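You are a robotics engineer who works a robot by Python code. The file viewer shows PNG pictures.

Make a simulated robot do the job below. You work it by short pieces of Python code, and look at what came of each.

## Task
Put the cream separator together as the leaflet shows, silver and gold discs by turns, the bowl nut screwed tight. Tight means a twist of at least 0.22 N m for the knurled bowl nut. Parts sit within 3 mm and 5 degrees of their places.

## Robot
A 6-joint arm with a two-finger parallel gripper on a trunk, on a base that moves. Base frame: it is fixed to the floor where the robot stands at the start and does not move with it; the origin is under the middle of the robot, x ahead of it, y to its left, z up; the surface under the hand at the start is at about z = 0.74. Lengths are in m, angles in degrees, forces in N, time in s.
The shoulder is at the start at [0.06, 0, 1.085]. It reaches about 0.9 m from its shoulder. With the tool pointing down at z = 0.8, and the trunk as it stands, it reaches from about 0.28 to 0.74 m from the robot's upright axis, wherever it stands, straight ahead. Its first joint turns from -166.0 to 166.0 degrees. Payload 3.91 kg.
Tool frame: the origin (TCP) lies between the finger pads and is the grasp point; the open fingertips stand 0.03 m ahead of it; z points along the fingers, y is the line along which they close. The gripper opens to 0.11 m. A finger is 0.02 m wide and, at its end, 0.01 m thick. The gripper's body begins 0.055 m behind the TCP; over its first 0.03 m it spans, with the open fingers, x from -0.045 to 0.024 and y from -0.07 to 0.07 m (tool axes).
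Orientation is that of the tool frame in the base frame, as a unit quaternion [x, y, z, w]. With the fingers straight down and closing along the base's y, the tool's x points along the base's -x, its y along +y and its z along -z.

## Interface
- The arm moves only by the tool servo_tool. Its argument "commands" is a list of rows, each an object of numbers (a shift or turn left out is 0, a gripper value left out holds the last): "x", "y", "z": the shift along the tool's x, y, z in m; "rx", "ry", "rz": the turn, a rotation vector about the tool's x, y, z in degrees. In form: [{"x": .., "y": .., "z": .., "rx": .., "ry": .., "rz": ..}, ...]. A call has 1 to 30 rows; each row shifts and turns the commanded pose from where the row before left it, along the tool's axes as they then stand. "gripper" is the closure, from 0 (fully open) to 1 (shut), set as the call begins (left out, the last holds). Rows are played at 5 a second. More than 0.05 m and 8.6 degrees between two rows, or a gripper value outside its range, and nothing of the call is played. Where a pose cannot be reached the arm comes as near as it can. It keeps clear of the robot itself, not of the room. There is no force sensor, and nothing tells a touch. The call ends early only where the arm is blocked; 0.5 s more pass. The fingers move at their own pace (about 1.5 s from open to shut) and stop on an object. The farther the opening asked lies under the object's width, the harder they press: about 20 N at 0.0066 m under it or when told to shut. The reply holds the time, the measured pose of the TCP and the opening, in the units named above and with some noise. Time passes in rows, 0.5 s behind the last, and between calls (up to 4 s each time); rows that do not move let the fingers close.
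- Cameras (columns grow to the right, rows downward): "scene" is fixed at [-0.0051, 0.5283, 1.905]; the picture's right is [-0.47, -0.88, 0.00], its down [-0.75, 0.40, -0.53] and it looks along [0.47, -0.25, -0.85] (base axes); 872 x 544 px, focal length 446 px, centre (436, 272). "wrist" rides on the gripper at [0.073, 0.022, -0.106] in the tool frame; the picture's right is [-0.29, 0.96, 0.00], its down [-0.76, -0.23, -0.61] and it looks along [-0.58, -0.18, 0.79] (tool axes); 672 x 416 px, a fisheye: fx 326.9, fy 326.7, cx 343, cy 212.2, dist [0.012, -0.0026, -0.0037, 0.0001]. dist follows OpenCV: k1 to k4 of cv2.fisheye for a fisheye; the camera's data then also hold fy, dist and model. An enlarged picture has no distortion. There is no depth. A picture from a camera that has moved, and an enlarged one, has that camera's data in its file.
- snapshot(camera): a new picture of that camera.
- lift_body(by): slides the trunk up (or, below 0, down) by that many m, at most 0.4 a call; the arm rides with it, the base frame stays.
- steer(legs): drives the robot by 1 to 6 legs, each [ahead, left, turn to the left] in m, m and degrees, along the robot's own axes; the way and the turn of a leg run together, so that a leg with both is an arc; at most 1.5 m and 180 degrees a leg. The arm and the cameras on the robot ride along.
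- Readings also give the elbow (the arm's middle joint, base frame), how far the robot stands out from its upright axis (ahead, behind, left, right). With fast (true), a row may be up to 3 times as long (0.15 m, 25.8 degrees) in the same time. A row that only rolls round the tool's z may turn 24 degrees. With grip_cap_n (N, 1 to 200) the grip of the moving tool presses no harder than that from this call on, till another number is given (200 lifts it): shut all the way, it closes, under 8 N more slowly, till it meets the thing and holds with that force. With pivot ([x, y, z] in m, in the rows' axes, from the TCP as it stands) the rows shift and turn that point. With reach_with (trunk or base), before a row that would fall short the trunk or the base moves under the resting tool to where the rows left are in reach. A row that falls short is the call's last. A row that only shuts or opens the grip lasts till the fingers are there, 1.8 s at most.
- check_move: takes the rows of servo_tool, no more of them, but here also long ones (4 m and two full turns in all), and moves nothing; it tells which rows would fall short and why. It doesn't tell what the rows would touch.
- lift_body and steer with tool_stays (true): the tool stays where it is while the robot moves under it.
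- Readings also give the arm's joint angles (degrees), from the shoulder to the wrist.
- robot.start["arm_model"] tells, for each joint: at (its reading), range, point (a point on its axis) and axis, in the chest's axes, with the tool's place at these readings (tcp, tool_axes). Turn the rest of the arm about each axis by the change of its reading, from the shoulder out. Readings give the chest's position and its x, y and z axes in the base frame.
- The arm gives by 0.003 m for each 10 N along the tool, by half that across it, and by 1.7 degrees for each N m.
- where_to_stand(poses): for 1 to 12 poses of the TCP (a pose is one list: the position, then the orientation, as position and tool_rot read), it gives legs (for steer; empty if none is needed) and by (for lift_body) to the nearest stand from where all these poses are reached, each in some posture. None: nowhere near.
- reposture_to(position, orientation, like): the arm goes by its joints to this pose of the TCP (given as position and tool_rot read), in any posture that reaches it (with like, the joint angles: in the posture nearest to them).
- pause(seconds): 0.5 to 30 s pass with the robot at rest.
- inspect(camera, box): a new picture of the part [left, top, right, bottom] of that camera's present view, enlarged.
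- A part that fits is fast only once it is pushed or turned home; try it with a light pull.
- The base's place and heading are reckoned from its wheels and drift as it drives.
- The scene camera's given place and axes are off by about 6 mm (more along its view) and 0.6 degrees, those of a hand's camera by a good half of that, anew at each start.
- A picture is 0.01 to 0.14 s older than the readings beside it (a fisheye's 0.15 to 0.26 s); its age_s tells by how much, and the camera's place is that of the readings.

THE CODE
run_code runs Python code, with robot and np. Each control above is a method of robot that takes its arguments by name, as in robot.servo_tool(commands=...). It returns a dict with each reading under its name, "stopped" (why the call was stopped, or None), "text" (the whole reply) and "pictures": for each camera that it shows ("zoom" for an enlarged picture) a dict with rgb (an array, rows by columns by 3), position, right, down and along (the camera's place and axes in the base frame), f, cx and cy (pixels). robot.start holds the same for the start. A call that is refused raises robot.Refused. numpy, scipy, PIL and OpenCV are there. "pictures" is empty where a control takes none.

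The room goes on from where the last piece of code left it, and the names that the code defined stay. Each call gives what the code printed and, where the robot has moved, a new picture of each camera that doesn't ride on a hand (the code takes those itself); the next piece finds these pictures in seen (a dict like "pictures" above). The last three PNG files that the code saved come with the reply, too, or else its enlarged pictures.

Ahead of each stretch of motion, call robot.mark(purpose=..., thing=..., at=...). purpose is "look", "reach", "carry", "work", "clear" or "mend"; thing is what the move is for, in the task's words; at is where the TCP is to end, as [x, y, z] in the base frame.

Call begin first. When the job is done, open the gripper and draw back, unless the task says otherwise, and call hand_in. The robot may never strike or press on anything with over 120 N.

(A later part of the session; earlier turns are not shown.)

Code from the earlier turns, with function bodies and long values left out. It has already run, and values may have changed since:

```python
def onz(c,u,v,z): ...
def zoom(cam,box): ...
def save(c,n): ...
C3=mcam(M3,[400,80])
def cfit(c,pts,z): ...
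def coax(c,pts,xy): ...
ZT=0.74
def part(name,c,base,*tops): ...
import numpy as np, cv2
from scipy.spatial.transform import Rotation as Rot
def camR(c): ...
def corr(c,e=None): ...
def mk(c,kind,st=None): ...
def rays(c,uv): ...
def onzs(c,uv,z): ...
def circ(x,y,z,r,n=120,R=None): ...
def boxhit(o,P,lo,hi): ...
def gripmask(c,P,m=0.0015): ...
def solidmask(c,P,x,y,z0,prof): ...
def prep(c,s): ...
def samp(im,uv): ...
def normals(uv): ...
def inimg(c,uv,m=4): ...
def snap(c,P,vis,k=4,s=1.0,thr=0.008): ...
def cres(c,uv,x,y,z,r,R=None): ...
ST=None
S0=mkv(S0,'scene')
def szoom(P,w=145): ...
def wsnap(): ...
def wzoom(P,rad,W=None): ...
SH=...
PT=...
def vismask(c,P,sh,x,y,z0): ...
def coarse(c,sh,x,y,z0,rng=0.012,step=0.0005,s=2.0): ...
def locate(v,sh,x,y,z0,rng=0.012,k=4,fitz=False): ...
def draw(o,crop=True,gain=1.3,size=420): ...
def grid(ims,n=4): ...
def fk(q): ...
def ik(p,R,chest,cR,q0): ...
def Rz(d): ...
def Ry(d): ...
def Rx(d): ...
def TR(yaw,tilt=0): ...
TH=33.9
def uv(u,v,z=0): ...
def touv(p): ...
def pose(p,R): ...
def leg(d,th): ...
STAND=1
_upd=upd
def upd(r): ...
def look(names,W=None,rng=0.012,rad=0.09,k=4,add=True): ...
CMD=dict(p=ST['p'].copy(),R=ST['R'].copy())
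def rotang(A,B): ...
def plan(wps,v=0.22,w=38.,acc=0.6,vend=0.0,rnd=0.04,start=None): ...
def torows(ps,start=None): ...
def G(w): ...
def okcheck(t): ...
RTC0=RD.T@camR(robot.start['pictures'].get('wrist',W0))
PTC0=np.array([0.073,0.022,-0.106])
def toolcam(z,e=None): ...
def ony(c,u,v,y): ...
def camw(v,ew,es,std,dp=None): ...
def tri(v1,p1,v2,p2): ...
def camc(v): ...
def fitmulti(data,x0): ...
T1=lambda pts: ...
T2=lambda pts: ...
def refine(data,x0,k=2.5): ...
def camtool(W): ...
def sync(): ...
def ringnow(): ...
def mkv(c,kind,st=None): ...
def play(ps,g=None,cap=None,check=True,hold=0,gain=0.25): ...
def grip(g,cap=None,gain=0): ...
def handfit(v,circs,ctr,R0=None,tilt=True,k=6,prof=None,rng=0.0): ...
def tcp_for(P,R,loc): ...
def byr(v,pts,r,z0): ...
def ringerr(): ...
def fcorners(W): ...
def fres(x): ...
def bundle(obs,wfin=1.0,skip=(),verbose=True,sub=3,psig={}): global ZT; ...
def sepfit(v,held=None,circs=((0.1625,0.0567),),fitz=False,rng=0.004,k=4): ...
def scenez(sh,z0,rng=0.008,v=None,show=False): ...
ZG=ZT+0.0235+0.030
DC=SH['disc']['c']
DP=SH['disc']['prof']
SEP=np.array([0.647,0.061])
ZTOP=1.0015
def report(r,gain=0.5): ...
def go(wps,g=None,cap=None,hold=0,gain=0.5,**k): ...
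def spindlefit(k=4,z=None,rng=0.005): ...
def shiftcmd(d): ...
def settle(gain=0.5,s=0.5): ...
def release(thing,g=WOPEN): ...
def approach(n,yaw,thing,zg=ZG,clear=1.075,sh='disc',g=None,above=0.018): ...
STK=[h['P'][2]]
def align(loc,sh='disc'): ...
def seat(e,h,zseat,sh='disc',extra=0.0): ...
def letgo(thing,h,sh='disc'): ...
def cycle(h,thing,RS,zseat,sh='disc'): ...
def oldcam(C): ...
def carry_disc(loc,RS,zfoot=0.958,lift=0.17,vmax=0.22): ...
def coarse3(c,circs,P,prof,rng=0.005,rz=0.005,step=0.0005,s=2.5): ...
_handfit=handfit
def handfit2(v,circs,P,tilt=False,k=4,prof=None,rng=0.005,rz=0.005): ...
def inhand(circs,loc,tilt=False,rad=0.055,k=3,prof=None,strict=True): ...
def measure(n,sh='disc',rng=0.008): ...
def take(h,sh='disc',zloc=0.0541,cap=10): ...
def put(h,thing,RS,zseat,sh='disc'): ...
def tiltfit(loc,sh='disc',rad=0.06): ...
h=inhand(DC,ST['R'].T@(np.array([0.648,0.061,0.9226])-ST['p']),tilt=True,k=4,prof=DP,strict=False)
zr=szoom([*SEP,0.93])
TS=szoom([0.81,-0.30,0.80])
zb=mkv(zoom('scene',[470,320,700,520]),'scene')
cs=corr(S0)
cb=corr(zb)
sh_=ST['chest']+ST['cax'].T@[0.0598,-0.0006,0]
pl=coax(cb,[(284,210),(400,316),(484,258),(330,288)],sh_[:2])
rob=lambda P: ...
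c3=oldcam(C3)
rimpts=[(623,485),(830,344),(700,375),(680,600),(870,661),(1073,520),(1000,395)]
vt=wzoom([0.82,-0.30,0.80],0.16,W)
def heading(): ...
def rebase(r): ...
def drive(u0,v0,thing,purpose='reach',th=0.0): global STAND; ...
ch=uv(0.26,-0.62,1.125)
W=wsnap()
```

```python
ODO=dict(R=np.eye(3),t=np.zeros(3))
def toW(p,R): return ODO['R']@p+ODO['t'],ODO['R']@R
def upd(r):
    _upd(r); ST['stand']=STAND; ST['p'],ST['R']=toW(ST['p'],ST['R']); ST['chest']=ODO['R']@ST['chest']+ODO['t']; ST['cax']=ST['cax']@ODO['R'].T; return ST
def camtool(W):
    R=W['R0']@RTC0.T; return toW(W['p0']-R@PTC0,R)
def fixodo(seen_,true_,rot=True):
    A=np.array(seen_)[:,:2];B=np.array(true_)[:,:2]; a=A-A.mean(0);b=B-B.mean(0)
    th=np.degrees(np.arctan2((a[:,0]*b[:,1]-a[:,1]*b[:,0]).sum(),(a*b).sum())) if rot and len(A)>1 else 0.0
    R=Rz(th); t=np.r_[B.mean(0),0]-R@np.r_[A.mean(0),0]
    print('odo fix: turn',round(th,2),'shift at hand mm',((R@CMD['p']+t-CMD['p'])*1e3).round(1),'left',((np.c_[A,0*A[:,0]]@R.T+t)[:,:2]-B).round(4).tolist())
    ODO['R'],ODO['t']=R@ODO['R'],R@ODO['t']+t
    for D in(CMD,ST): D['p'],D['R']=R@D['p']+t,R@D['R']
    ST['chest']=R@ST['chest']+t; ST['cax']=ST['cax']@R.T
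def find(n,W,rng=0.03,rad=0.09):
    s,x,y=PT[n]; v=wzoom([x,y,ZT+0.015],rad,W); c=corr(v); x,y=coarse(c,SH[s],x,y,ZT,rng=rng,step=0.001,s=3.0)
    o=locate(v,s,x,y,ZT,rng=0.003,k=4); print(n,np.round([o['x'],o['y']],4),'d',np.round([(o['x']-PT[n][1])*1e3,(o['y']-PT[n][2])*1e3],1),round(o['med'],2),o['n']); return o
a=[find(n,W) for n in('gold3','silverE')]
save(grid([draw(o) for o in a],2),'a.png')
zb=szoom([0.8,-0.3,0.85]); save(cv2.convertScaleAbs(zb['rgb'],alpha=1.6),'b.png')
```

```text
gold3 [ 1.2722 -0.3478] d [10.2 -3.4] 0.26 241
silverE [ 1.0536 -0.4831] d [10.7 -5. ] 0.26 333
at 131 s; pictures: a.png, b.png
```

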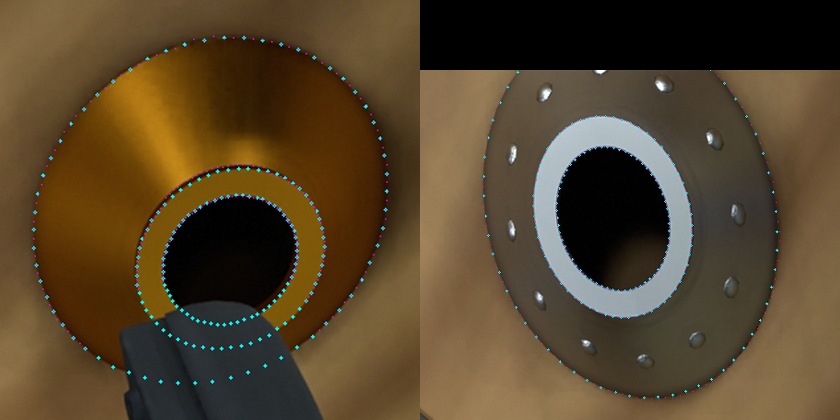

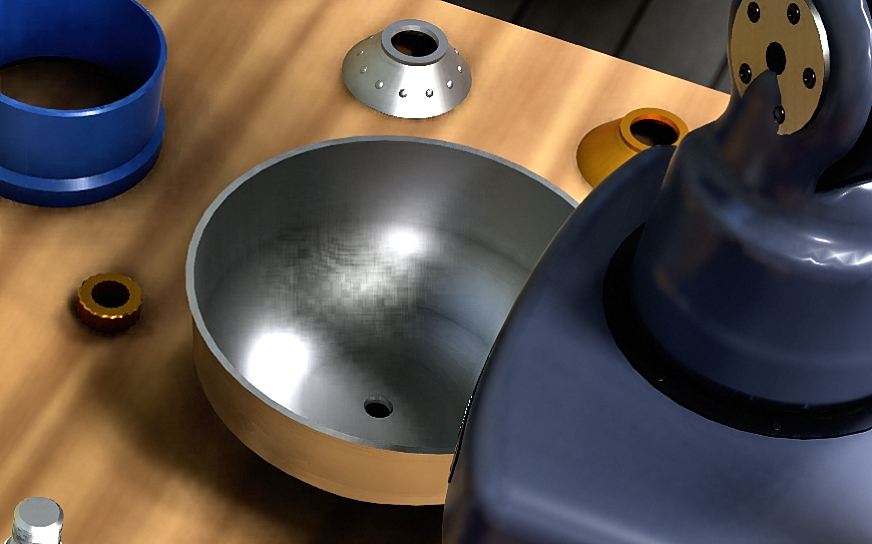

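```python
fixodo([[o['x'],o['y']] for o in a],[PT[n][1:] for n in('gold3','silverE')])
def yawof(R): return np.degrees(np.arctan2(-R[1,0],-R[0,0]))
def take(h,sh='disc',zloc=0.0540,cap=15,turn=22.0):
    S=SH[sh]; want=np.array([0,0,zloc]); yaw=yawof(CMD['R'])
    go([(h['P']+[0,0,zloc]+(CMD['p']-h['v']['st']['p']),TR(yaw))],v=0.06); settle(0.3)
    h=inhand(S['c'],want,k=4,prof=S['prof']); e=h['loc']-want
    if abs(e[2])>0.0008 or np.linalg.norm(e[:2])>0.0025:
        go([(CMD['p']+CMD['R']@e,None)]); settle(0.3); h=inhand(S['c'],want,k=4,prof=S['prof'])
    grip(1.0,cap=cap,gain=0.3)
    if ST['w']>0.0393:
        print('  on a corner: turn and close anew')
        grip(G(0.052),gain=0.3); go([(CMD['p'],TR(yaw+turn))]); settle(0.3)
        h=inhand(S['c'],want,k=4,prof=S['prof']); e=h['loc']-want
        if abs(e[2])>0.0009 or np.linalg.norm(e[:2])>0.0025:
            go([(CMD['p']+CMD['R']@e,None)]); settle(0.3); h=inhand(S['c'],want,k=4,prof=S['prof'])
        grip(1.0,cap=cap,gain=0.3)
    return inhand(S['c'],h['loc']*[1,0,1]+[0,0,0.0008],k=4,prof=S['prof'],tilt=True)
dp=np.array([*PT['gold3'][1:],0]); robot.mark(purpose='reach',thing='gold disc',at=(dp+[0,0,ZG]).tolist())
go([(dp+[0,0,ZG+0.1],TR(0),0.08),(dp+[0,0,ZG+0.018],None)]); settle()
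h=measure('gold3'); save(draw(h,size=600,gain=1),'c.png'); G3=h['P'].copy()
h=take(h); loc=h['loc']; save(draw(h,size=600,gain=1),'a.png')
```

```text
odo fix: turn -0.35 shift at hand mm [-10.5   4.2   0. ] left [[0.0002, 0.0001], [-0.0002, -0.0001]]
t 133.9 cmd [ 1.262  -0.3444  0.8112] err [ 1.4 -0.  -1.7] deg [-0.22 -0.   -0.05] w 0.0562 q [33.9, 83.0, 0.0, 34.7, -0.3, 62.3, 0.5] 
t 134.4 cmd [ 1.2626 -0.3444  0.8103] err [ 0.7 -0.  -0.8] deg [-0.09  0.   -0.02] w 0.0562 q [33.9, 83.1, 0.0, 34.7, -0.3, 62.3, 0.5] 
  centre [ 1.2628 -0.3437  0.7402] tool mm [ 0.17  0.9  69.68] tilt [ 0. -0.] med 0.32 440
t 135.3 cmd [ 1.2628 -0.3437  0.7942] err [-1.3 -0.7 -0.2] deg [ 0.19 -0.07 -0.06] w 0.0562 q [34.0, 84.5, 0.0, 34.3, 0.2, 61.0, 0.2] 
t 135.8 cmd [ 1.2621 -0.3441  0.7941] err [ 0.  -0.5  0. ] deg [ 0.03  0.01 -0.01] w 0.0562 q [34.1, 84.6, 0.0, 34.1, 0.2, 61.1, 0.1] 
  centre [ 1.263  -0.3439  0.7392] tool mm [-0.82  0.24 54.97] tilt [-0.  0.] med 0.33 430
t 136.3 cmd [ 1.263  -0.344   0.7932] err [-0.   0.5  0.1] deg [ 0.07 -0.04  0.07] w 0.0562 q [33.9, 84.9, 0.0, 33.8, 0.2, 61.2, 0.2] 
t 136.8 cmd [ 1.263  -0.3437  0.7932] err [0.1 0.1 0.3] deg [ 0.03 -0.03  0.03] w 0.0562 q [34.0, 84.9, 0.0, 33.8, 0.2, 61.2, 0.2] 
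  centre [ 1.2633 -0.3444  0.7396] tool mm [-0.26 -0.88 53.68] tilt [-0. -0.] med 0.3 425
t 138.0 cmd [ 1.263  -0.3437  0.7933] err [-0.7  0.5  1.5] deg [-0.13  0.11 -0.03] w 0.0409 q [34.0, 84.8, 0.0, 33.7, 0.1, 61.4, 0.3] 
  on a corner: turn and close anew
t 138.6 cmd [ 1.2628 -0.3436  0.7937] err [-0.3 -0.4 -0.3] deg [-0.1   0.07 -0.04] w 0.0521 q [34.0, 84.9, 0.0, 33.8, 0.1, 61.4, 0.3] 
t 140.1 cmd [ 1.2627 -0.3437  0.7937] err [-0.1 -0.1  0.8] deg [-0.06 -0.01  0.01] w 0.0521 q [33.9, 84.8, 0.0, 33.7, 0.0, 61.4, -21.6] 
t 140.6 cmd [ 1.2627 -0.3437  0.7941] err [-0.   0.   0.2] deg [ 0.07  0.08 -0.08] w 0.0521 q [33.9, 84.8, 0.0, 33.7, 0.0, 61.4, -21.6] 
  centre [ 1.2622 -0.3449  0.7396] tool mm [ 0.83 -0.98 54.56] tilt [ 0. -0.] med 0.32 413
t 141.7 cmd [ 1.2626 -0.3437  0.7941] err [0.4 0.1 0.2] deg [-0.04  0.14 -0.03] w 0.0382 q [33.9, 84.9, 0.0, 33.5, 0.0, 61.7, -21.6] 
  centre [ 1.2618 -0.3439  0.7395] tool mm [ 0.89  0.12 54.69] tilt [0.21 0.05] med 0.32 348
at 142 s; pictures: scene, c.png, a.png
```

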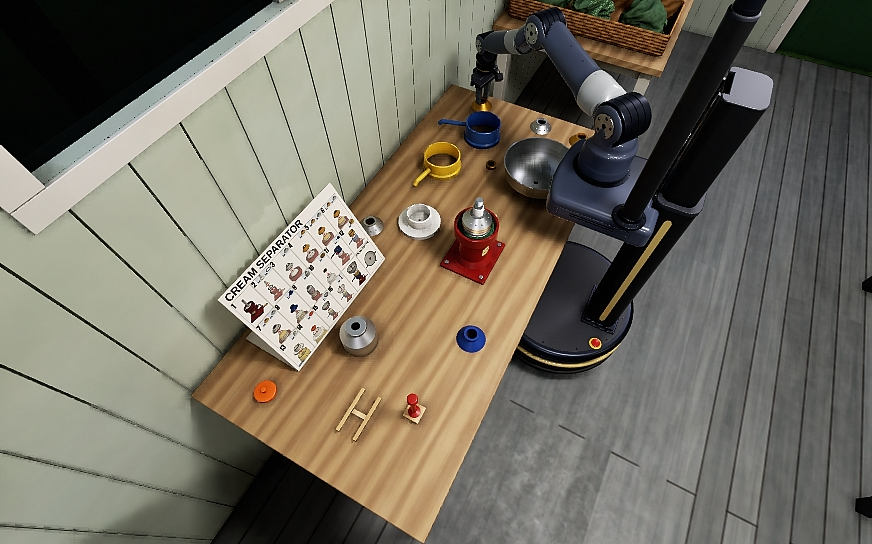

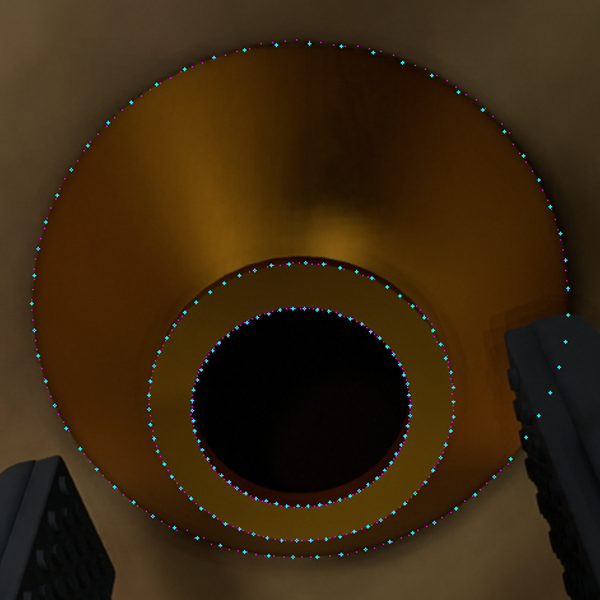

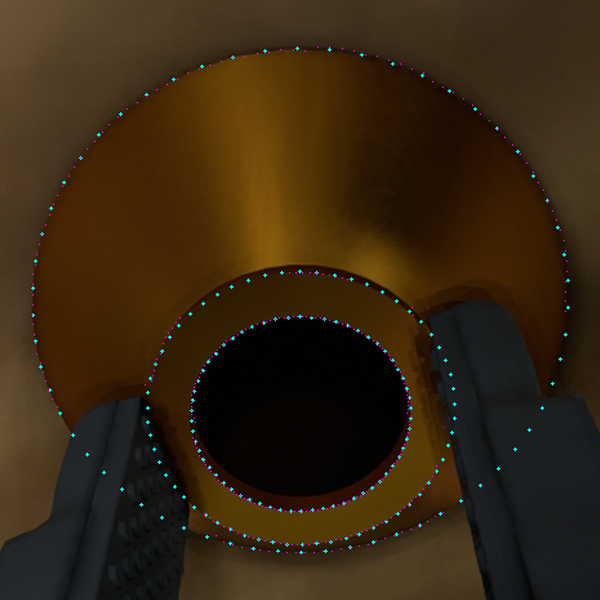

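```python
RS=TR(75)
robot.mark(purpose='carry',thing='gold disc',at=[*SEP,0.982])
def carry_over(loc,RS,zfoot,lift=0.17,v=0.24,w=41):
    p0=CMD['p']; a=tcp_for([*SEP,zfoot],RS,loc); dr=(p0-a)*[1,1,0]; D=np.linalg.norm(dr); dr/=D
    wp=[(p0+[0,0,lift],None,0.08),(a+0.12*dr+[0,0,0.022],RS,0.08)] if D>0.25 else [([p0[0],p0[1],a[2]+0.022],RS,0.07)]
    go(wp+[(a+[0,0,0.022],None,0.022),(a,None)],v=v,w=w,gain=0.7); settle()
carry_over(loc,RS,ZTOP+0.012)
h=inhand(DC,loc,k=4,prof=DP,tilt=True)
W=wsnap(); v=wzoom([*SEP,0.92],0.09,W); save(v,'a.png')
def housing(v,held,rng=0.012):
    o=sepfit(v,held,rng=rng); return o
o=housing(v,(*h['P'],[(0,0.043),(0.027,0.023)])); save(draw(o,size=600,gain=1.2),'c.png')
b=[find(n,W,rng=0.012) for n in('blue','silverD')]
```

```text
t 147.2 cmd [0.6473 0.0618 1.0682] err [-1.1 -1.9 -2.9] deg [ 0.15 -0.26  0.02] w 0.0382 q [-52.3, 25.6, 0.0, 94.5, -0.2, 59.7, 11.6] 
t 147.7 cmd [0.6466 0.0605 1.0662] err [-0.5 -0.6 -0.9] deg [ 0.05 -0.12  0.02] w 0.0382 q [-52.3, 25.6, 0.0, 94.5, -0.3, 59.7, 11.6] 
  centre [0.6465 0.0597 1.0105] tool mm [ 0.64 -0.07 55.19] tilt [ 0.31 -0.16] med 0.49 367
  sep wrist [0.6471 0.0608 0.7397] med 0.22 96
blue [0.4064 0.2092] d [-0.8 -0.2] 0.25 340
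Traceback (most recent call last):
  File "code63", line 14, in <module>
    b=[find(n,W,rng=0.012) for n in('blue','silverD')]
       ~~~~^^^^^^^^^^^^^^^
  File "code61", line 18, in find
    o=locate(v,s,x,y,ZT,rng=0.003,k=4); print(n,np.round([o['x'],o['y']],4),'d',np.round([(o['x']-PT[n][1])*1e3,(o['y']-PT[n][2])*1e3],1),round(o['med'],2),o['n']); return o
  File "code7", line 124, in locate
    s=least_squares(f,[x,y,z0][:3 if fitz else 2],loss='soft_l1',f_scale=0.7,x_scale=0.001); x,y=s.x[:2]
  File "code7", line 123, in <lambda>
    f=lambda p:np.concatenate([cres(c,e,p[0],p[1],(p[2] if fitz else z0)+z,r) for e,(z,r) in zip(E,sh['c']) if len(e)])
               ~~~~~~~~~~~~~~^^^^^^^^^^^^^^^^^^^^^^^^^^^^^^^^^^^^^^^^^^^^^^^^^^^^^^^^^^^^^^^^^^^^^^^^^^^^^^^^^^^^^^^^^^
ValueError: need at least one array to concatenate
at 148 s; pictures: scene, a.png, c.png
```

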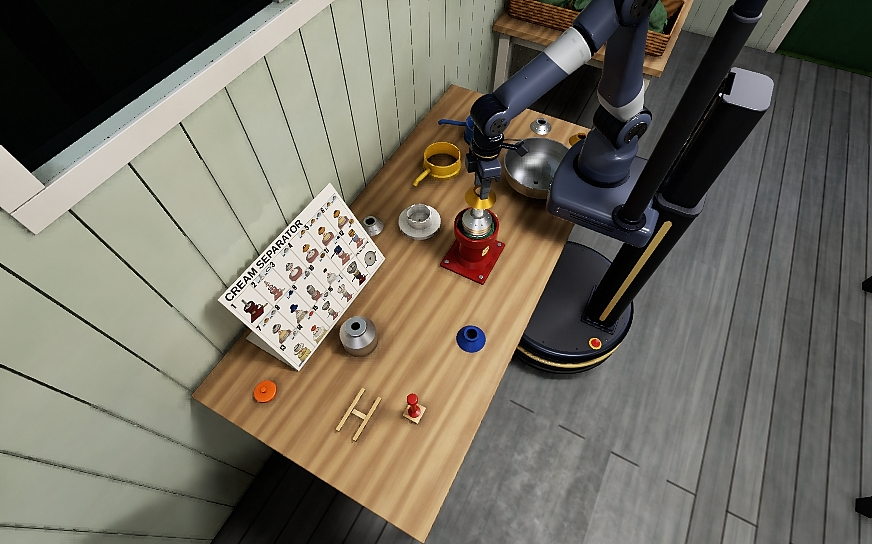

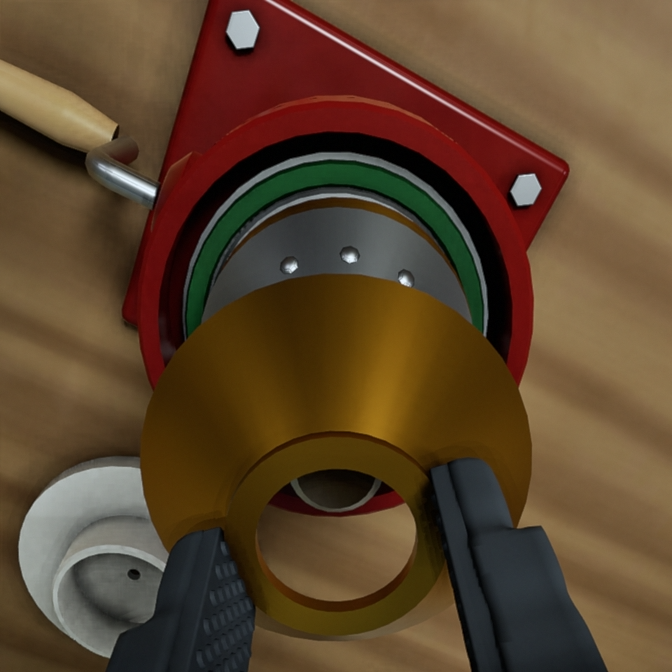

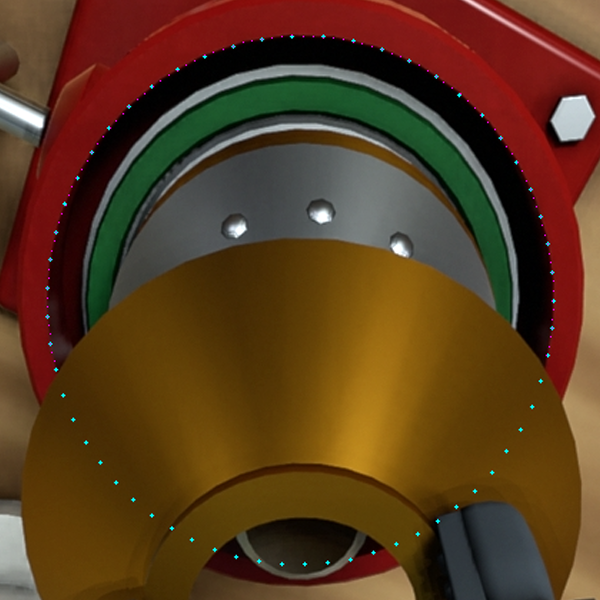

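```python
BIAS=np.array([0.0002,0,0])
def thread(h,thing,RS,zseat,sh='disc'):
    loc=h['loc']; go([(tcp_for([*SEP,0.958],RS,loc),RS)],v=0.1); settle()
    e,h,sp=align(loc,sh); save(h['v'],'a.png')
    assert np.linalg.norm(e)<0.004 and abs(sp['P'][2]-ZTOP)<0.003 and abs(h['loc'][2]-loc[2])<0.001 and rotang(h['R'],np.eye(3))<4
    if np.linalg.norm(e)>0.0022:
        go([(CMD['p']+e,None)],gain=0); settle(0); e,h,sp=align(loc,sh)
    ok,h=seat(e+BIAS,h,zseat,sh); save(h['v'],'a.png')
    assert ok
    h=letgo(thing,h,sh); save(h['v'],'a.png')
    assert abs(STK[-1]-zseat)<0.002
    return h
h=thread(h,'gold disc',RS,0.9276)
h=approach('silverE',-15,'silver disc'); save(draw(h,size=600,gain=1),'c.png')
zr=szoom([*SEP,0.93]); save(cv2.convertScaleAbs(zr['rgb'],alpha=1.3),'b.png')
```

```text
t 148.9 cmd [0.6471 0.0616 1.0132] err [-1.2 -0.3  0.4] deg [ 0.18 -0.23  0.03] w 0.0382 q [-52.3, 31.2, 0.0, 97.3, -0.3, 51.4, 11.7] 
t 149.4 cmd [0.6465 0.0615 1.0134] err [-0.6 -0.3  0.4] deg [ 0.07 -0.09  0.01] w 0.0382 q [-52.3, 31.1, 0.0, 97.3, -0.3, 51.4, 11.7] 
  centre [0.647  0.0606 1.0022] tool mm [ 0.54 -0.95 11.41] tilt [-0.  0.] med 0.21 154
  centre [0.6463 0.0609 0.9583] tool mm [ 0.61 -0.06 55.28] tilt [ 0.21 -0.33] med 0.45 319
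  offset mm [ 0.87 -0.19  0.  ] spindle z 1.0022
t 151.6 cmd [0.6473 0.0612 0.9829] err [-1.7 -0.5 -0.4] deg [ 0.07 -0.06  0.01] w 0.0382 q [-52.3, 34.7, 0.0, 98.6, -0.3, 46.5, 11.7] 
t 152.1 cmd [0.6473 0.0612 0.9829] err [-1.6 -0.6 -0.4] deg [ 0.06 -0.06  0.  ] w 0.0382 q [-52.3, 34.7, 0.0, 98.6, -0.3, 46.5, 11.7] 
  centre [0.6465 0.0598 0.9295] tool mm [ 1.69  0.55 53.35] tilt [-0.24  0.7 ] med 0.93 262
Traceback (most recent call last):
  File "code64", line 14, in <module>
    h=thread(h,'gold disc',RS,0.9276)
  File "code64", line 9, in thread
    ok,h=seat(e+BIAS,h,zseat,sh); save(h['v'],'a.png')
         ~~~~^^^^^^^^^^^^^^^^^^^
  File "code49", line 7, in seat
    h2=inhand(S['c'],h['loc'],k=5,prof=S['prof'],tilt=True)
  File "code52", line 20, in inhand
    if strict and (h['med']>0.7 or h['n']<80*len(circs)*0.9): save(draw(h,size=700,gain=1.3),'bad.png'); raise RuntimeError('poor fit')
                                                                                                         ^^^^^^^^^^^^^^^^^^^^^^^^^^^^^^
RuntimeError: poor fit
at 152 s; pictures: scene, a.png, bad.png
```

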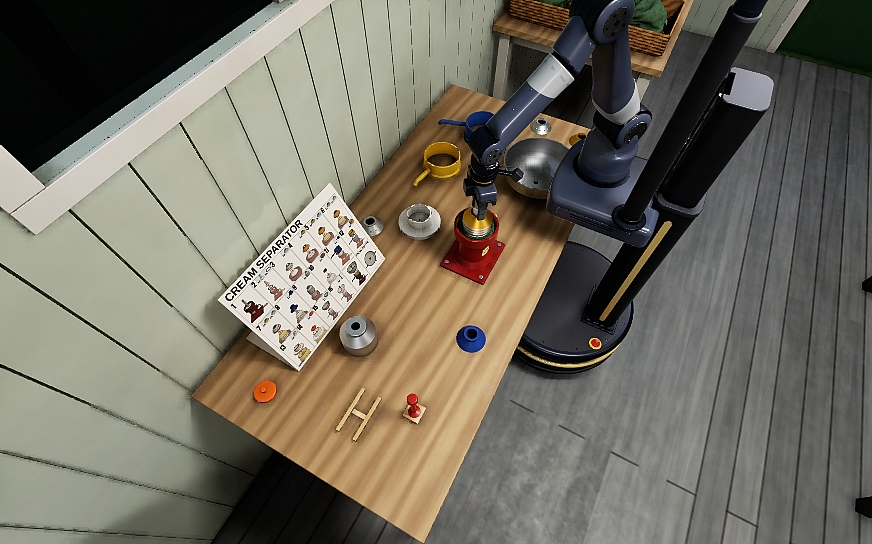

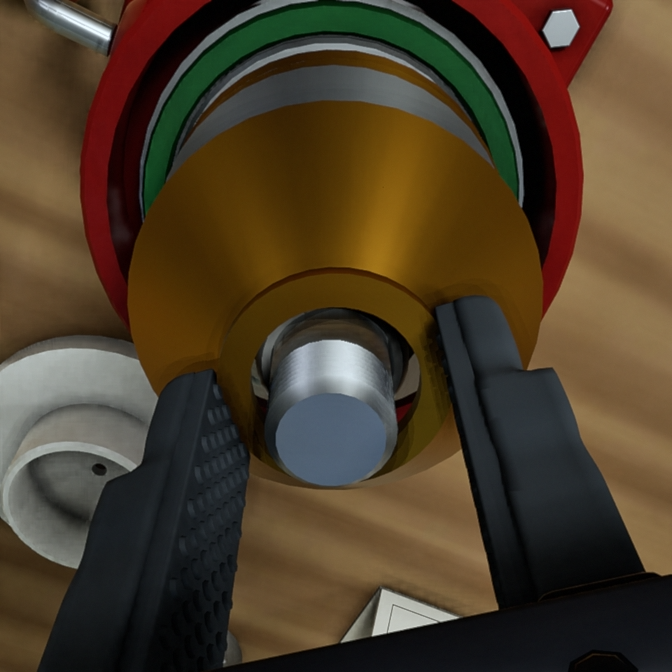

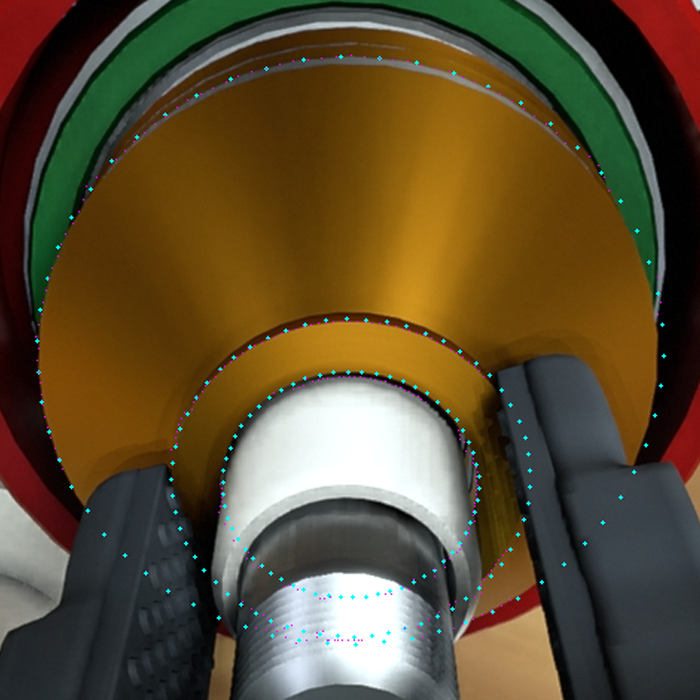

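```python
_gripmask=gripmask
def gripmask(c,P,m=0.0015):
    k=_gripmask(c,P,m)
    if np.linalg.norm(P[:,:2].mean(0)-SEP)<0.008 and P[:,2].mean()<ZTOP-0.012 and P[:,2].mean()>0.88 and np.ptp(P[:,0])>0.026:
        k&=solidmask(c,P,*SEP,ZT,[(0,0.0135),(0.235,0.0135),(0.236,0.012),(0.262,0.012)])
    return k
def score(h,circs):
    c=corr(h['v']); r=np.concatenate([cres(c,e,*(h['P']+h['R'][:,2]*z),rr,h['R']) for e,(z,rr) in zip(h['E'],circs) if len(e)]); h['med']=np.median(abs(r)); h['n']=len(r); h['inl']=(abs(r)<0.8).sum(); return h
def inhand(circs,loc,tilt=False,rad=0.055,k=3,prof=None,strict=True):
    P=ST['p']+ST['R']@np.array(loc); v=wzoom(P+[0,0,np.mean([c[0] for c in circs])],rad)
    import io,contextlib
    with contextlib.redirect_stdout(io.StringIO()):
        hs=[score(handfit2(v,circs,P,tilt=tilt,k=min(k,4),prof=prof),circs)]
        try: hs.append(score(_handfit(v,circs,P,tilt=tilt,k=3,prof=prof),circs))
        except Exception: pass
    h=max(hs,key=lambda q:q['inl'])
    print('  centre',h['P'],'tool',(h['loc']*1e3).round(2),'tilt',np.degrees(Rot.from_matrix(h['R']).as_rotvec()[:2]).round(2),'med',round(h['med'],2),h['inl'],h['n'])
    if strict and (h['med']>0.7 or h['inl']<45*len(circs)): save(draw(h,size=700,gain=1.3),'bad.png'); raise RuntimeError('poor fit')
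    return h
h=inhand(DC,[0.0006,0,0.0552],tilt=True,k=4,prof=DP)
h=letgo('gold disc',h); assert abs(STK[-1]-0.9274)<0.002
h=approach('silverE',-15,'silver disc'); save(draw(h,size=600,gain=1),'c.png')
zr=szoom([*SEP,0.93]); save(cv2.convertScaleAbs(zr['rgb'],alpha=1.3),'b.png')
h=take(h); loc=h['loc']; save(draw(h,size=600,gain=1),'a.png')
```

```text
centre [0.6465 0.0599 0.9294] tool [ 1.63  0.5  53.51] tilt [-0.22  0.62] med 0.7 107 198
Traceback (most recent call last):
  File "code65", line 21, in <module>
    h=inhand(DC,[0.0006,0,0.0552],tilt=True,k=4,prof=DP)
  File "code65", line 19, in inhand
    if strict and (h['med']>0.7 or h['inl']<45*len(circs)): save(draw(h,size=700,gain=1.3),'bad.png'); raise RuntimeError('poor fit')
                                                                                                       ^^^^^^^^^^^^^^^^^^^^^^^^^^^^^^
RuntimeError: poor fit
at 152 s; pictures: bad.png
```

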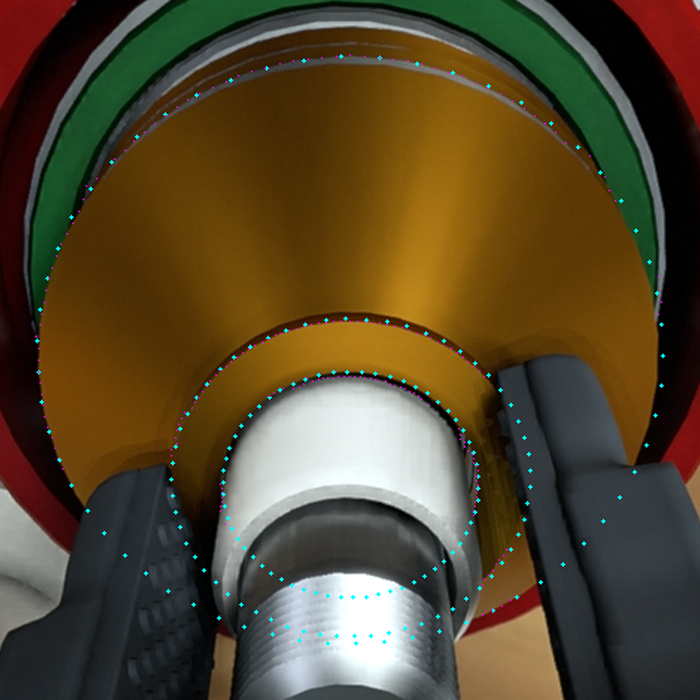

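```python
def inhand(circs,loc,tilt=False,rad=0.055,k=3,prof=None,strict=True):
    P=ST['p']+ST['R']@np.array(loc); v=wzoom(P+[0,0,np.mean([c[0] for c in circs])],rad)
    import io,contextlib
    with contextlib.redirect_stdout(io.StringIO()):
        hs=[score(handfit2(v,circs,P,tilt=tilt,k=min(k,4),prof=prof),circs)]
        for P_ in (P,P+ST['R']@[-0.0005,0,0],hs[0]['P']+ST['R']@[-0.001,-0.0004,0.0017]):
            try: hs.append(score(_handfit(v,circs,P_,tilt=tilt,k=1.2,prof=prof),circs))
            except Exception: pass
    h=max(hs,key=lambda q:q['inl'])
    print('  centre',h['P'],'tool',(h['loc']*1e3).round(2),'tilt',np.degrees(Rot.from_matrix(h['R']).as_rotvec()[:2]).round(2),'med',round(h['med'],2),h['inl'],h['n'])
    if strict and (h['med']>0.7 or h['inl']<40*len(circs)): save(draw(h,size=700,gain=1.3),'bad.png'); raise RuntimeError('poor fit')
    return h
h=inhand(DC,[0.0006,0,0.0552],tilt=True,k=4,prof=DP)
h=letgo('gold disc',h); assert abs(STK[-1]-0.9274)<0.002
h=approach('silverE',-15,'silver disc'); save(draw(h,size=600,gain=1),'c.png')
zr=szoom([*SEP,0.93]); save(cv2.convertScaleAbs(zr['rgb'],alpha=1.3),'b.png')
h=take(h); loc=h['loc']; save(draw(h,size=600,gain=1),'a.png')
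```

```text
centre [0.6473 0.0606 0.9282] tool [ 0.73 -0.02 54.67] tilt [ 0.28 -0.32] med 0.66 121 213
t 152.9 cmd [0.6473 0.0612 0.9829] err [-2.3 -0.1  0.3] deg [-0.11 -0.06  0.04] w 0.0565 q [-52.4, 34.8, 0.0, 98.4, -0.3, 46.6, 11.8] 
t 153.4 cmd [0.6461 0.0611 0.983 ] err [-1.1 -0.1  0.2] deg [-0.05 -0.02  0.01] w 0.0565 q [-52.4, 34.8, 0.0, 98.4, -0.3, 46.6, 11.8] 
  centre [0.6459 0.06   0.9276] tool [ 1.01 -0.38 55.51] tilt [-0.07 -0.12] med 0.44 186 283
stack [0.902  0.9068 0.9127 0.9174 0.9223 0.9276]
t 159.0 cmd [ 1.0429 -0.4781  0.8112] err [ 1.9 -1.1 -1.2] deg [-0.07  0.2   0.18] w 0.0565 q [51.4, 61.7, 0.0, 89.1, -0.2, 29.3, -2.2] 
t 159.5 cmd [ 1.0438 -0.4786  0.8106] err [ 1.2 -0.5 -0.5] deg [-0.03  0.07  0.07] w 0.0565 q [51.4, 61.7, 0.0, 89.1, -0.2, 29.3, -2.2] 
  centre [ 1.0426 -0.478   0.7403] tool mm [ 1.8   0.54 69.96] tilt [-0. -0.] med 0.36 444
t 160.4 cmd [ 1.0426 -0.478   0.7943] err [ 0.5  1.6 -0.4] deg [-0.05  0.18  0.02] w 0.0565 q [51.2, 64.0, 0.0, 88.6, -0.2, 27.6, -1.9] 
t 160.9 cmd [ 1.0428 -0.4772  0.7942] err [ 0.1  0.8 -0.1] deg [-0.02  0.07  0.02] w 0.0565 q [51.2, 63.9, 0.0, 88.6, -0.2, 27.6, -1.9] 
  centre [ 1.0426 -0.4785  0.7401] tool [-0.27 -1.47 54.02] tilt [ 0. -0.] med 0.41 376 422
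t 162.3 cmd [ 1.0429 -0.477   0.7941] err [0.1 0.7 0.4] deg [-0.03  0.06 -0.02] w 0.0385 q [51.2, 63.8, 0.0, 88.7, -0.2, 27.7, -2.0] 
  centre [ 1.0436 -0.4771  0.7394] tool [-0.87 -0.04 54.92] tilt [-0.14 -0.07] med 0.33 313 346
at 162 s; pictures: scene, c.png, b.png, a.png
```

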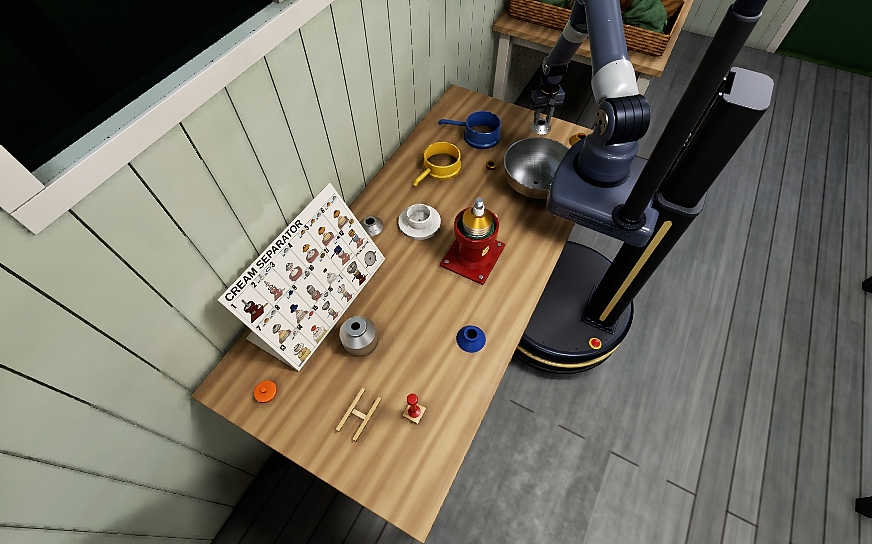

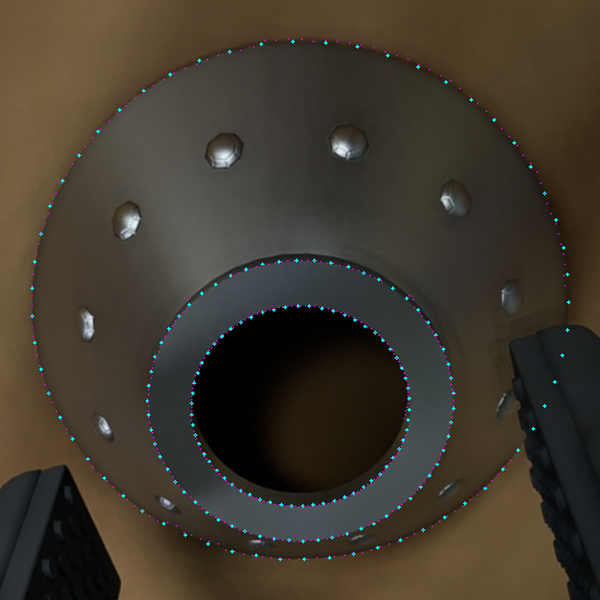

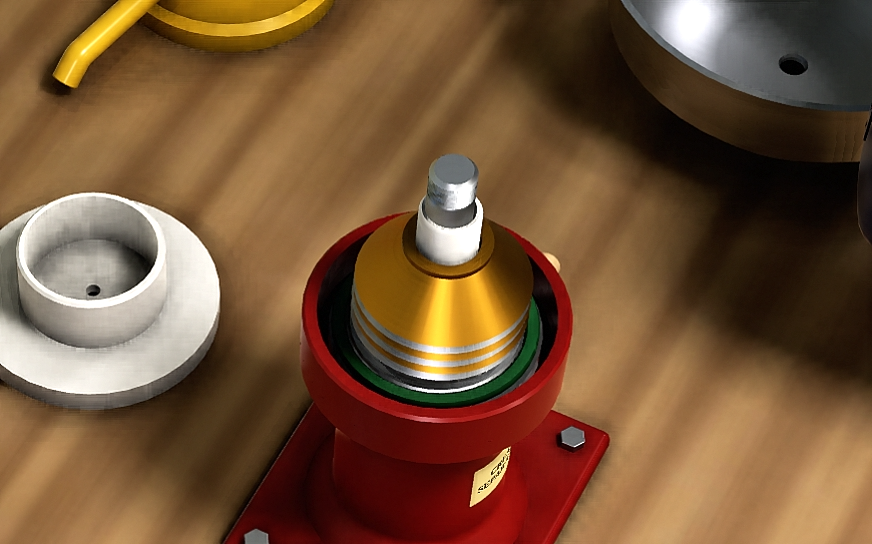

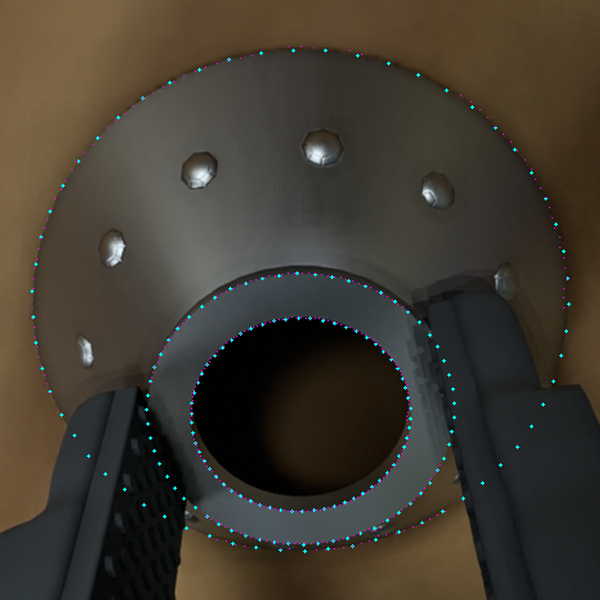

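```python
def carry_in(loc,RS,via=None,lift=0.17,zfoot=0.958):
    p0=CMD['p']; a=tcp_for([*SEP,ZTOP+0.034],RS,loc); b=tcp_for([*SEP,zfoot],RS,loc)
    src=p0 if via is None else via[0]; dr=(src-a)*[1,1,0]; dr/=np.linalg.norm(dr)
    wp=[(p0+[0,0,lift],None,0.08)]+([] if via is None else [via])+[(a+0.12*dr,RS,0.08),(a,None,0.032),(a+[0,0,-0.04],None)]
    ps=plan(wp,v=0.24,w=41)
    if len(ps)>30: play(ps[:8],gain=0); ps=ps[8:]
    play(ps,gain=0.8)
def putdisc(h,thing,RS,zseat,via=None,sh='disc'):
    assert 0.036<ST['w']<0.0395 and rotang(h['R'],np.eye(3))<2
    robot.mark(purpose='carry',thing=thing,at=[*SEP,zseat+h['loc'][2]])
    carry_in(h['loc'],RS,via); assert 0.036<ST['w']
    return thread(h,thing,RS,zseat,sh)
def seat(e,h,zseat,sh='disc',extra=0.0):
    S=SH[sh]; p=CMD['p']+e; dz=(zseat-extra)-h['P'][2]
    st=dict(p=p+[0,0,-0.0005],R=CMD['R'])
    ps=[(st['p'],st['R'])]*1+plan([(p+[0,0,dz],None)],v=0.055,acc=0.08,start=st)
    play(ps,gain=0)
    h2=inhand(S['c'],h['loc'],k=5,prof=S['prof'],tilt=True,strict=False)
    ok=abs(h2['loc'][2]-h['loc'][2])<0.0025 and rotang(h2['R'],h['R'])<2.5 and ST['meas'][0][2]-CMD['p'][2]<0.0035
    print('  seated' if ok else '  CHECK'); h2['loc']=h['loc']; return ok,h2
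h=putdisc(h,'silver disc',RS,0.9328)
dp=np.array([*PT['gold4'][1:],0]); robot.mark(purpose='reach',thing='gold disc',at=(dp+[0,0,ZG]).tolist()); p0=CMD['p']
go([([p0[0],p0[1],1.075],None,0.035),(uv(0.64,-0.56,1.06),TR(40),0.12),(uv(0.60,-0.82,1.0),TR(0),0.12),(dp+[0,0,ZG+0.13],TR(-30),0.08),(dp+[0,0,ZG+0.018],None)],v=0.24,w=41); settle()
h=measure('gold4'); save(draw(h,size=600,gain=1),'c.png')
zr=szoom([*SEP,0.93]); save(cv2.convertScaleAbs(zr['rgb'],alpha=1.3),'b.png')
```

```text
t 167.9 cmd [0.6467 0.0602 1.0504] err [ 1.6 -0.8 -2.1] deg [ 0.14 -0.01 -0.24] w 0.0385 q [-51.8, 27.2, 0.0, 95.7, 0.0, 56.9, 11.3] 
t 169.0 cmd [0.6467 0.0602 1.0129] err [-0.4 -0.7  0.8] deg [-0.07  0.02  0.26] w 0.0385 q [-52.1, 31.1, 0.0, 97.4, 0.0, 51.5, 11.1] 
t 169.5 cmd [0.6466 0.0598 1.0133] err [-0.2 -0.3  0.6] deg [-0.08 -0.03  0.1 ] w 0.0385 q [-52.1, 31.1, 0.0, 97.4, 0.0, 51.6, 11.1] 
  centre [0.6467 0.0603 1.0021] tool mm [-0.65 -0.05 11.58] tilt [-0.  0.] med 0.24 156
  centre [0.6466 0.0604 0.9587] tool [-0.84  0.04 54.93] tilt [ 0.03 -0.04] med 0.26 257 268
  offset mm [ 0.05 -0.13  0.  ] spindle z 1.0021
t 171.3 cmd [0.6467 0.0595 0.9877] err [-2.   1.3 -0.5] deg [-0.05 -0.01  0.08] w 0.0385 q [-52.3, 34.2, 0.0, 98.4, -0.1, 47.5, 11.4] 
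  centre [0.6469 0.0602 0.9327] tool [-0.81 -0.   55.06] tilt [-0.07 -0.  ] med 0.31 202 232
  seated
t 171.9 cmd [0.6467 0.0595 0.9877] err [-2.4  0.4 -1.5] deg [-0.05 -0.12  0.03] w 0.0562 q [-52.5, 34.3, 0.0, 98.4, -0.2, 47.4, 11.6] 
t 172.4 cmd [0.6455 0.0597 0.987 ] err [-1.   0.2 -0.5] deg [-0.01 -0.04 -0.  ] w 0.0562 q [-52.5, 34.3, 0.0, 98.4, -0.1, 47.4, 11.5] 
  centre [0.6462 0.0605 0.9322] tool [-1.06 -0.87 54.51] tilt [ 0.   -0.09] med 0.28 247 290
stack [0.902  0.9068 0.9127 0.9174 0.9223 0.9276 0.9322]
t 178.0 cmd [ 0.9042 -0.56    0.8112] err [-1.1  1.6 -0.3] deg [ 0.07 -0.08 -0.16] w 0.0562 q [71.0, 57.0, 0.0, 107.2, 0.2, 15.8, -6.9] 
t 178.5 cmd [ 0.9036 -0.5592  0.811 ] err [-0.4  0.7 -0.1] deg [ 0.03 -0.04 -0.06] w 0.0562 q [71.0, 57.0, 0.0, 107.2, 0.3, 15.8, -6.9] 
  centre [ 0.9048 -0.5609  0.7392] tool mm [-2.22 -1.18 71.78] tilt [-0. -0.] med 0.26 450
at 179 s; pictures: scene, a.png, c.png, b.png
```

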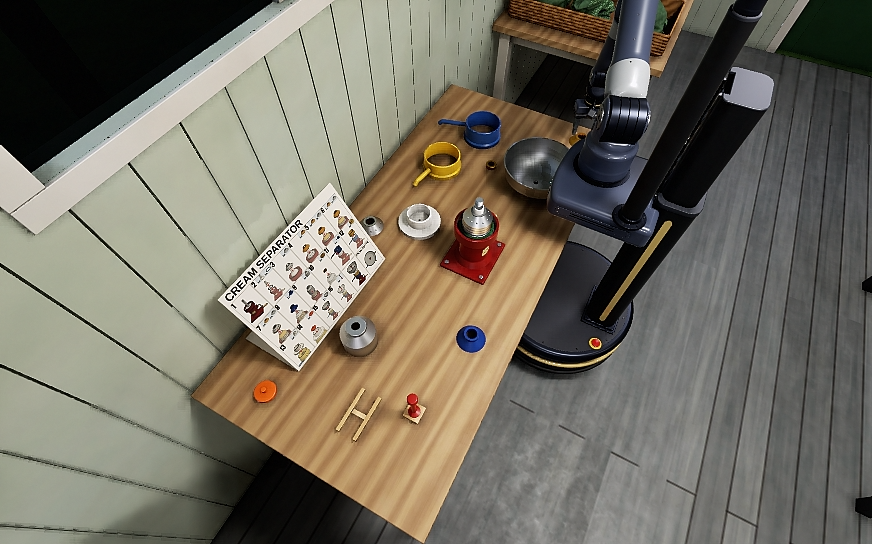

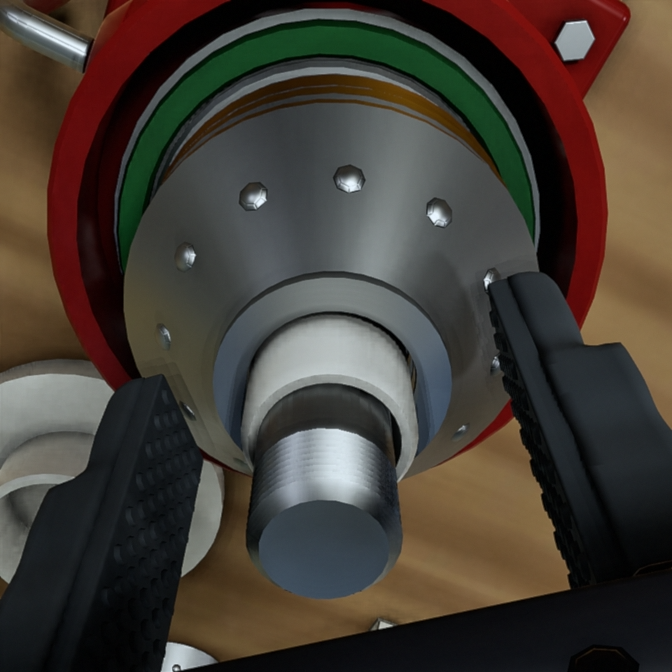

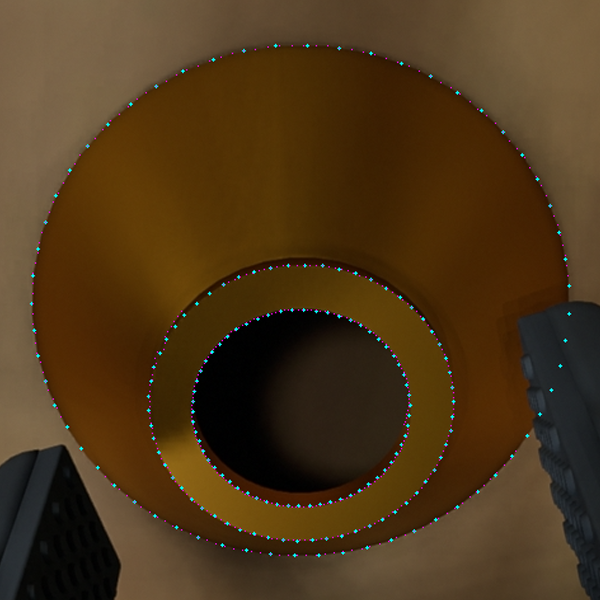

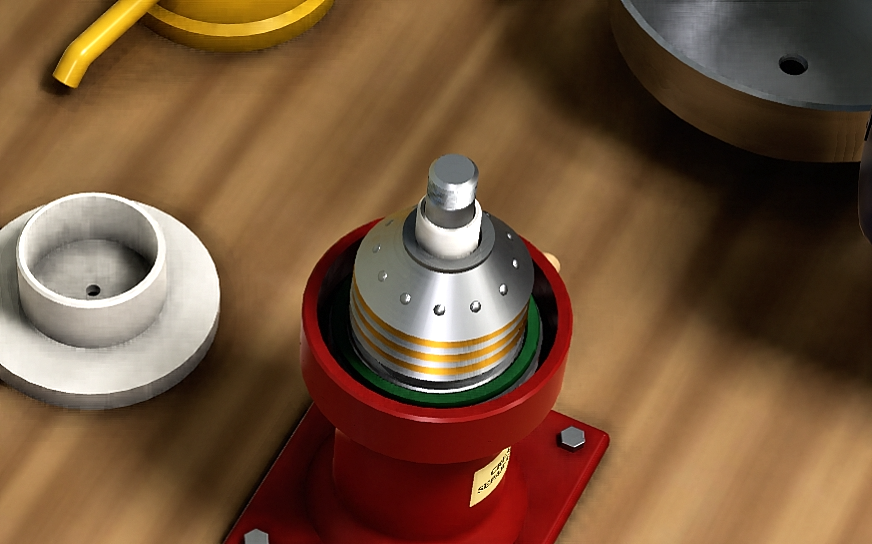

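```python
h=take(h); save(draw(h,size=600,gain=1),'c.png')
h=putdisc(h,'gold disc',RS,0.9376,via=(uv(0.66,-0.70,1.05),TR(25),0.15))
zr=szoom([*SEP,0.93]); save(cv2.convertScaleAbs(zr['rgb'],alpha=1.3),'b.png')
```

```text
t 179.4 cmd [ 0.9048 -0.5609  0.7932] err [ 1.  -0.5 -0.4] deg [ 0.08 -0.04  0.02] w 0.0562 q [71.2, 60.3, 0.0, 105.4, 0.3, 14.4, -7.1] 
t 179.9 cmd [ 0.9053 -0.5612  0.793 ] err [ 0.4 -0.2  0. ] deg [ 0.03 -0.03  0.01] w 0.0562 q [71.2, 60.2, 0.0, 105.4, 0.3, 14.3, -7.1] 
  centre [ 0.9046 -0.56    0.7396] tool [ 1.35  0.54 53.36] tilt [-0. -0.] med 0.27 401 430
t 181.0 cmd [ 0.9054 -0.5612  0.793 ] err [ 0.5 -0.   1.2] deg [0.13 0.16 0.06] w 0.0408 q [71.2, 60.0, 0.0, 105.4, 0.3, 14.8, -7.3] 
  on a corner: turn and close anew
t 181.6 cmd [ 0.9056 -0.5612  0.7934] err [-0.4 -0.8 -0.3] deg [ 0.08  0.16 -0.  ] w 0.0519 q [71.2, 60.2, 0.0, 105.2, 0.3, 14.8, -7.2] 
t 183.0 cmd [ 0.9055 -0.5615  0.7933] err [-0.4  0.2  0.5] deg [ 0.28 -0.07 -0.38] w 0.0519 q [71.4, 60.0, 0.0, 105.4, 0.8, 14.7, -29.5] 
t 183.5 cmd [ 0.9053 -0.5614  0.7935] err [-0.6  0.1  0. ] deg [ 0.1  -0.04 -0.16] w 0.0519 q [71.4, 60.0, 0.0, 105.5, 0.8, 14.6, -29.5] 
  centre [ 0.9035 -0.5599  0.7383] tool [ 1.8   1.03 55.23] tilt [-0.  0.] med 0.27 398 430
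t 184.0 cmd [ 0.9035 -0.5601  0.7923] err [-0.1 -1.   0.9] deg [-0.   -0.08 -0.1 ] w 0.0519 q [71.5, 60.2, 0.0, 105.6, 0.9, 14.2, -29.6] 
t 184.5 cmd [ 0.9034 -0.5606  0.7928] err [-0.1 -0.5  0.5] deg [ 0.01  0.03 -0.04] w 0.0519 q [71.5, 60.2, 0.0, 105.6, 0.8, 14.2, -29.6] 
  centre [ 0.9039 -0.5599  0.7395] tool [-0.32  0.66 53.43] tilt [-0. -0.] med 0.26 392 417
t 185.5 cmd [ 0.9034 -0.5607  0.7929] err [-0.7  0.7  2.3] deg [-0.27  0.22  0.39] w 0.0384 q [71.3, 59.9, 0.0, 105.8, -0.4, 14.4, -28.5] 
  centre [ 0.9036 -0.5605  0.7385] tool [-0.43  0.02 55.06] tilt [ 0.02 -0.1 ] med 0.27 349 363
t 191.4 cmd [0.6469 0.0606 1.0506] err [-1.6  1.3 -4.2] deg [-0.14 -0.09  0.09] w 0.0384 q [-52.4, 27.9, 0.0, 95.2, -0.1, 57.0, 11.5] 
t 192.4 cmd [0.6469 0.0606 1.0131] err [-0.6 -1.6  0. ] deg [-0.14 -0.04  0.13] w 0.0384 q [-52.2, 31.0, 0.0, 97.7, -0.1, 51.4, 11.3] 
t 192.9 cmd [0.6466 0.0598 1.0131] err [-0.2 -0.8  0.1] deg [-0.06 -0.01  0.05] w 0.0384 q [-52.2, 31.0, 0.0, 97.7, -0.1, 51.4, 11.3] 
  centre [0.6469 0.0617 1.0023] tool mm [-2.29  0.22 10.79] tilt [-0. -0.] med 0.25 157
  centre [0.6468 0.0598 0.958 ] tool [-0.55 -0.08 55.18] tilt [-0.04 -0.23] med 0.45 208 257
  offset mm [0.23 1.83 0.  ] spindle z 1.0023
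t 194.7 cmd [0.6469 0.0612 0.9928] err [-0.5  1.4 -0.3] deg [-0.24 -0.07  0.02] w 0.0384 q [-52.2, 33.9, 0.0, 97.5, -0.1, 48.9, 11.3] 
  centre [0.6472 0.0616 0.9375] tool [-0.53 -0.13 55.24] tilt [-0.14 -0.29] med 0.42 156 239
  seated
t 195.3 cmd [0.6469 0.0612 0.9928] err [ 0.1  1.3 -0.4] deg [-0.25 -0.07 -0.01] w 0.0564 q [-52.1, 34.1, 0.0, 97.4, -0.2, 48.9, 11.3] 
t 195.8 cmd [0.647  0.0619 0.9926] err [ 0.1  0.5 -0.1] deg [-0.09 -0.03 -0.01] w 0.0564 q [-52.1, 34.1, 0.0, 97.4, -0.2, 48.9, 11.3] 
  centre [0.6467 0.0617 0.9373] tool [ 0.21  0.44 55.19] tilt [ 0.08 -0.1 ] med 0.28 212 291
stack [0.902  0.9068 0.9127 0.9174 0.9223 0.9276 0.9322 0.9373]
at 196 s; pictures: scene, c.png, a.png, b.png
```

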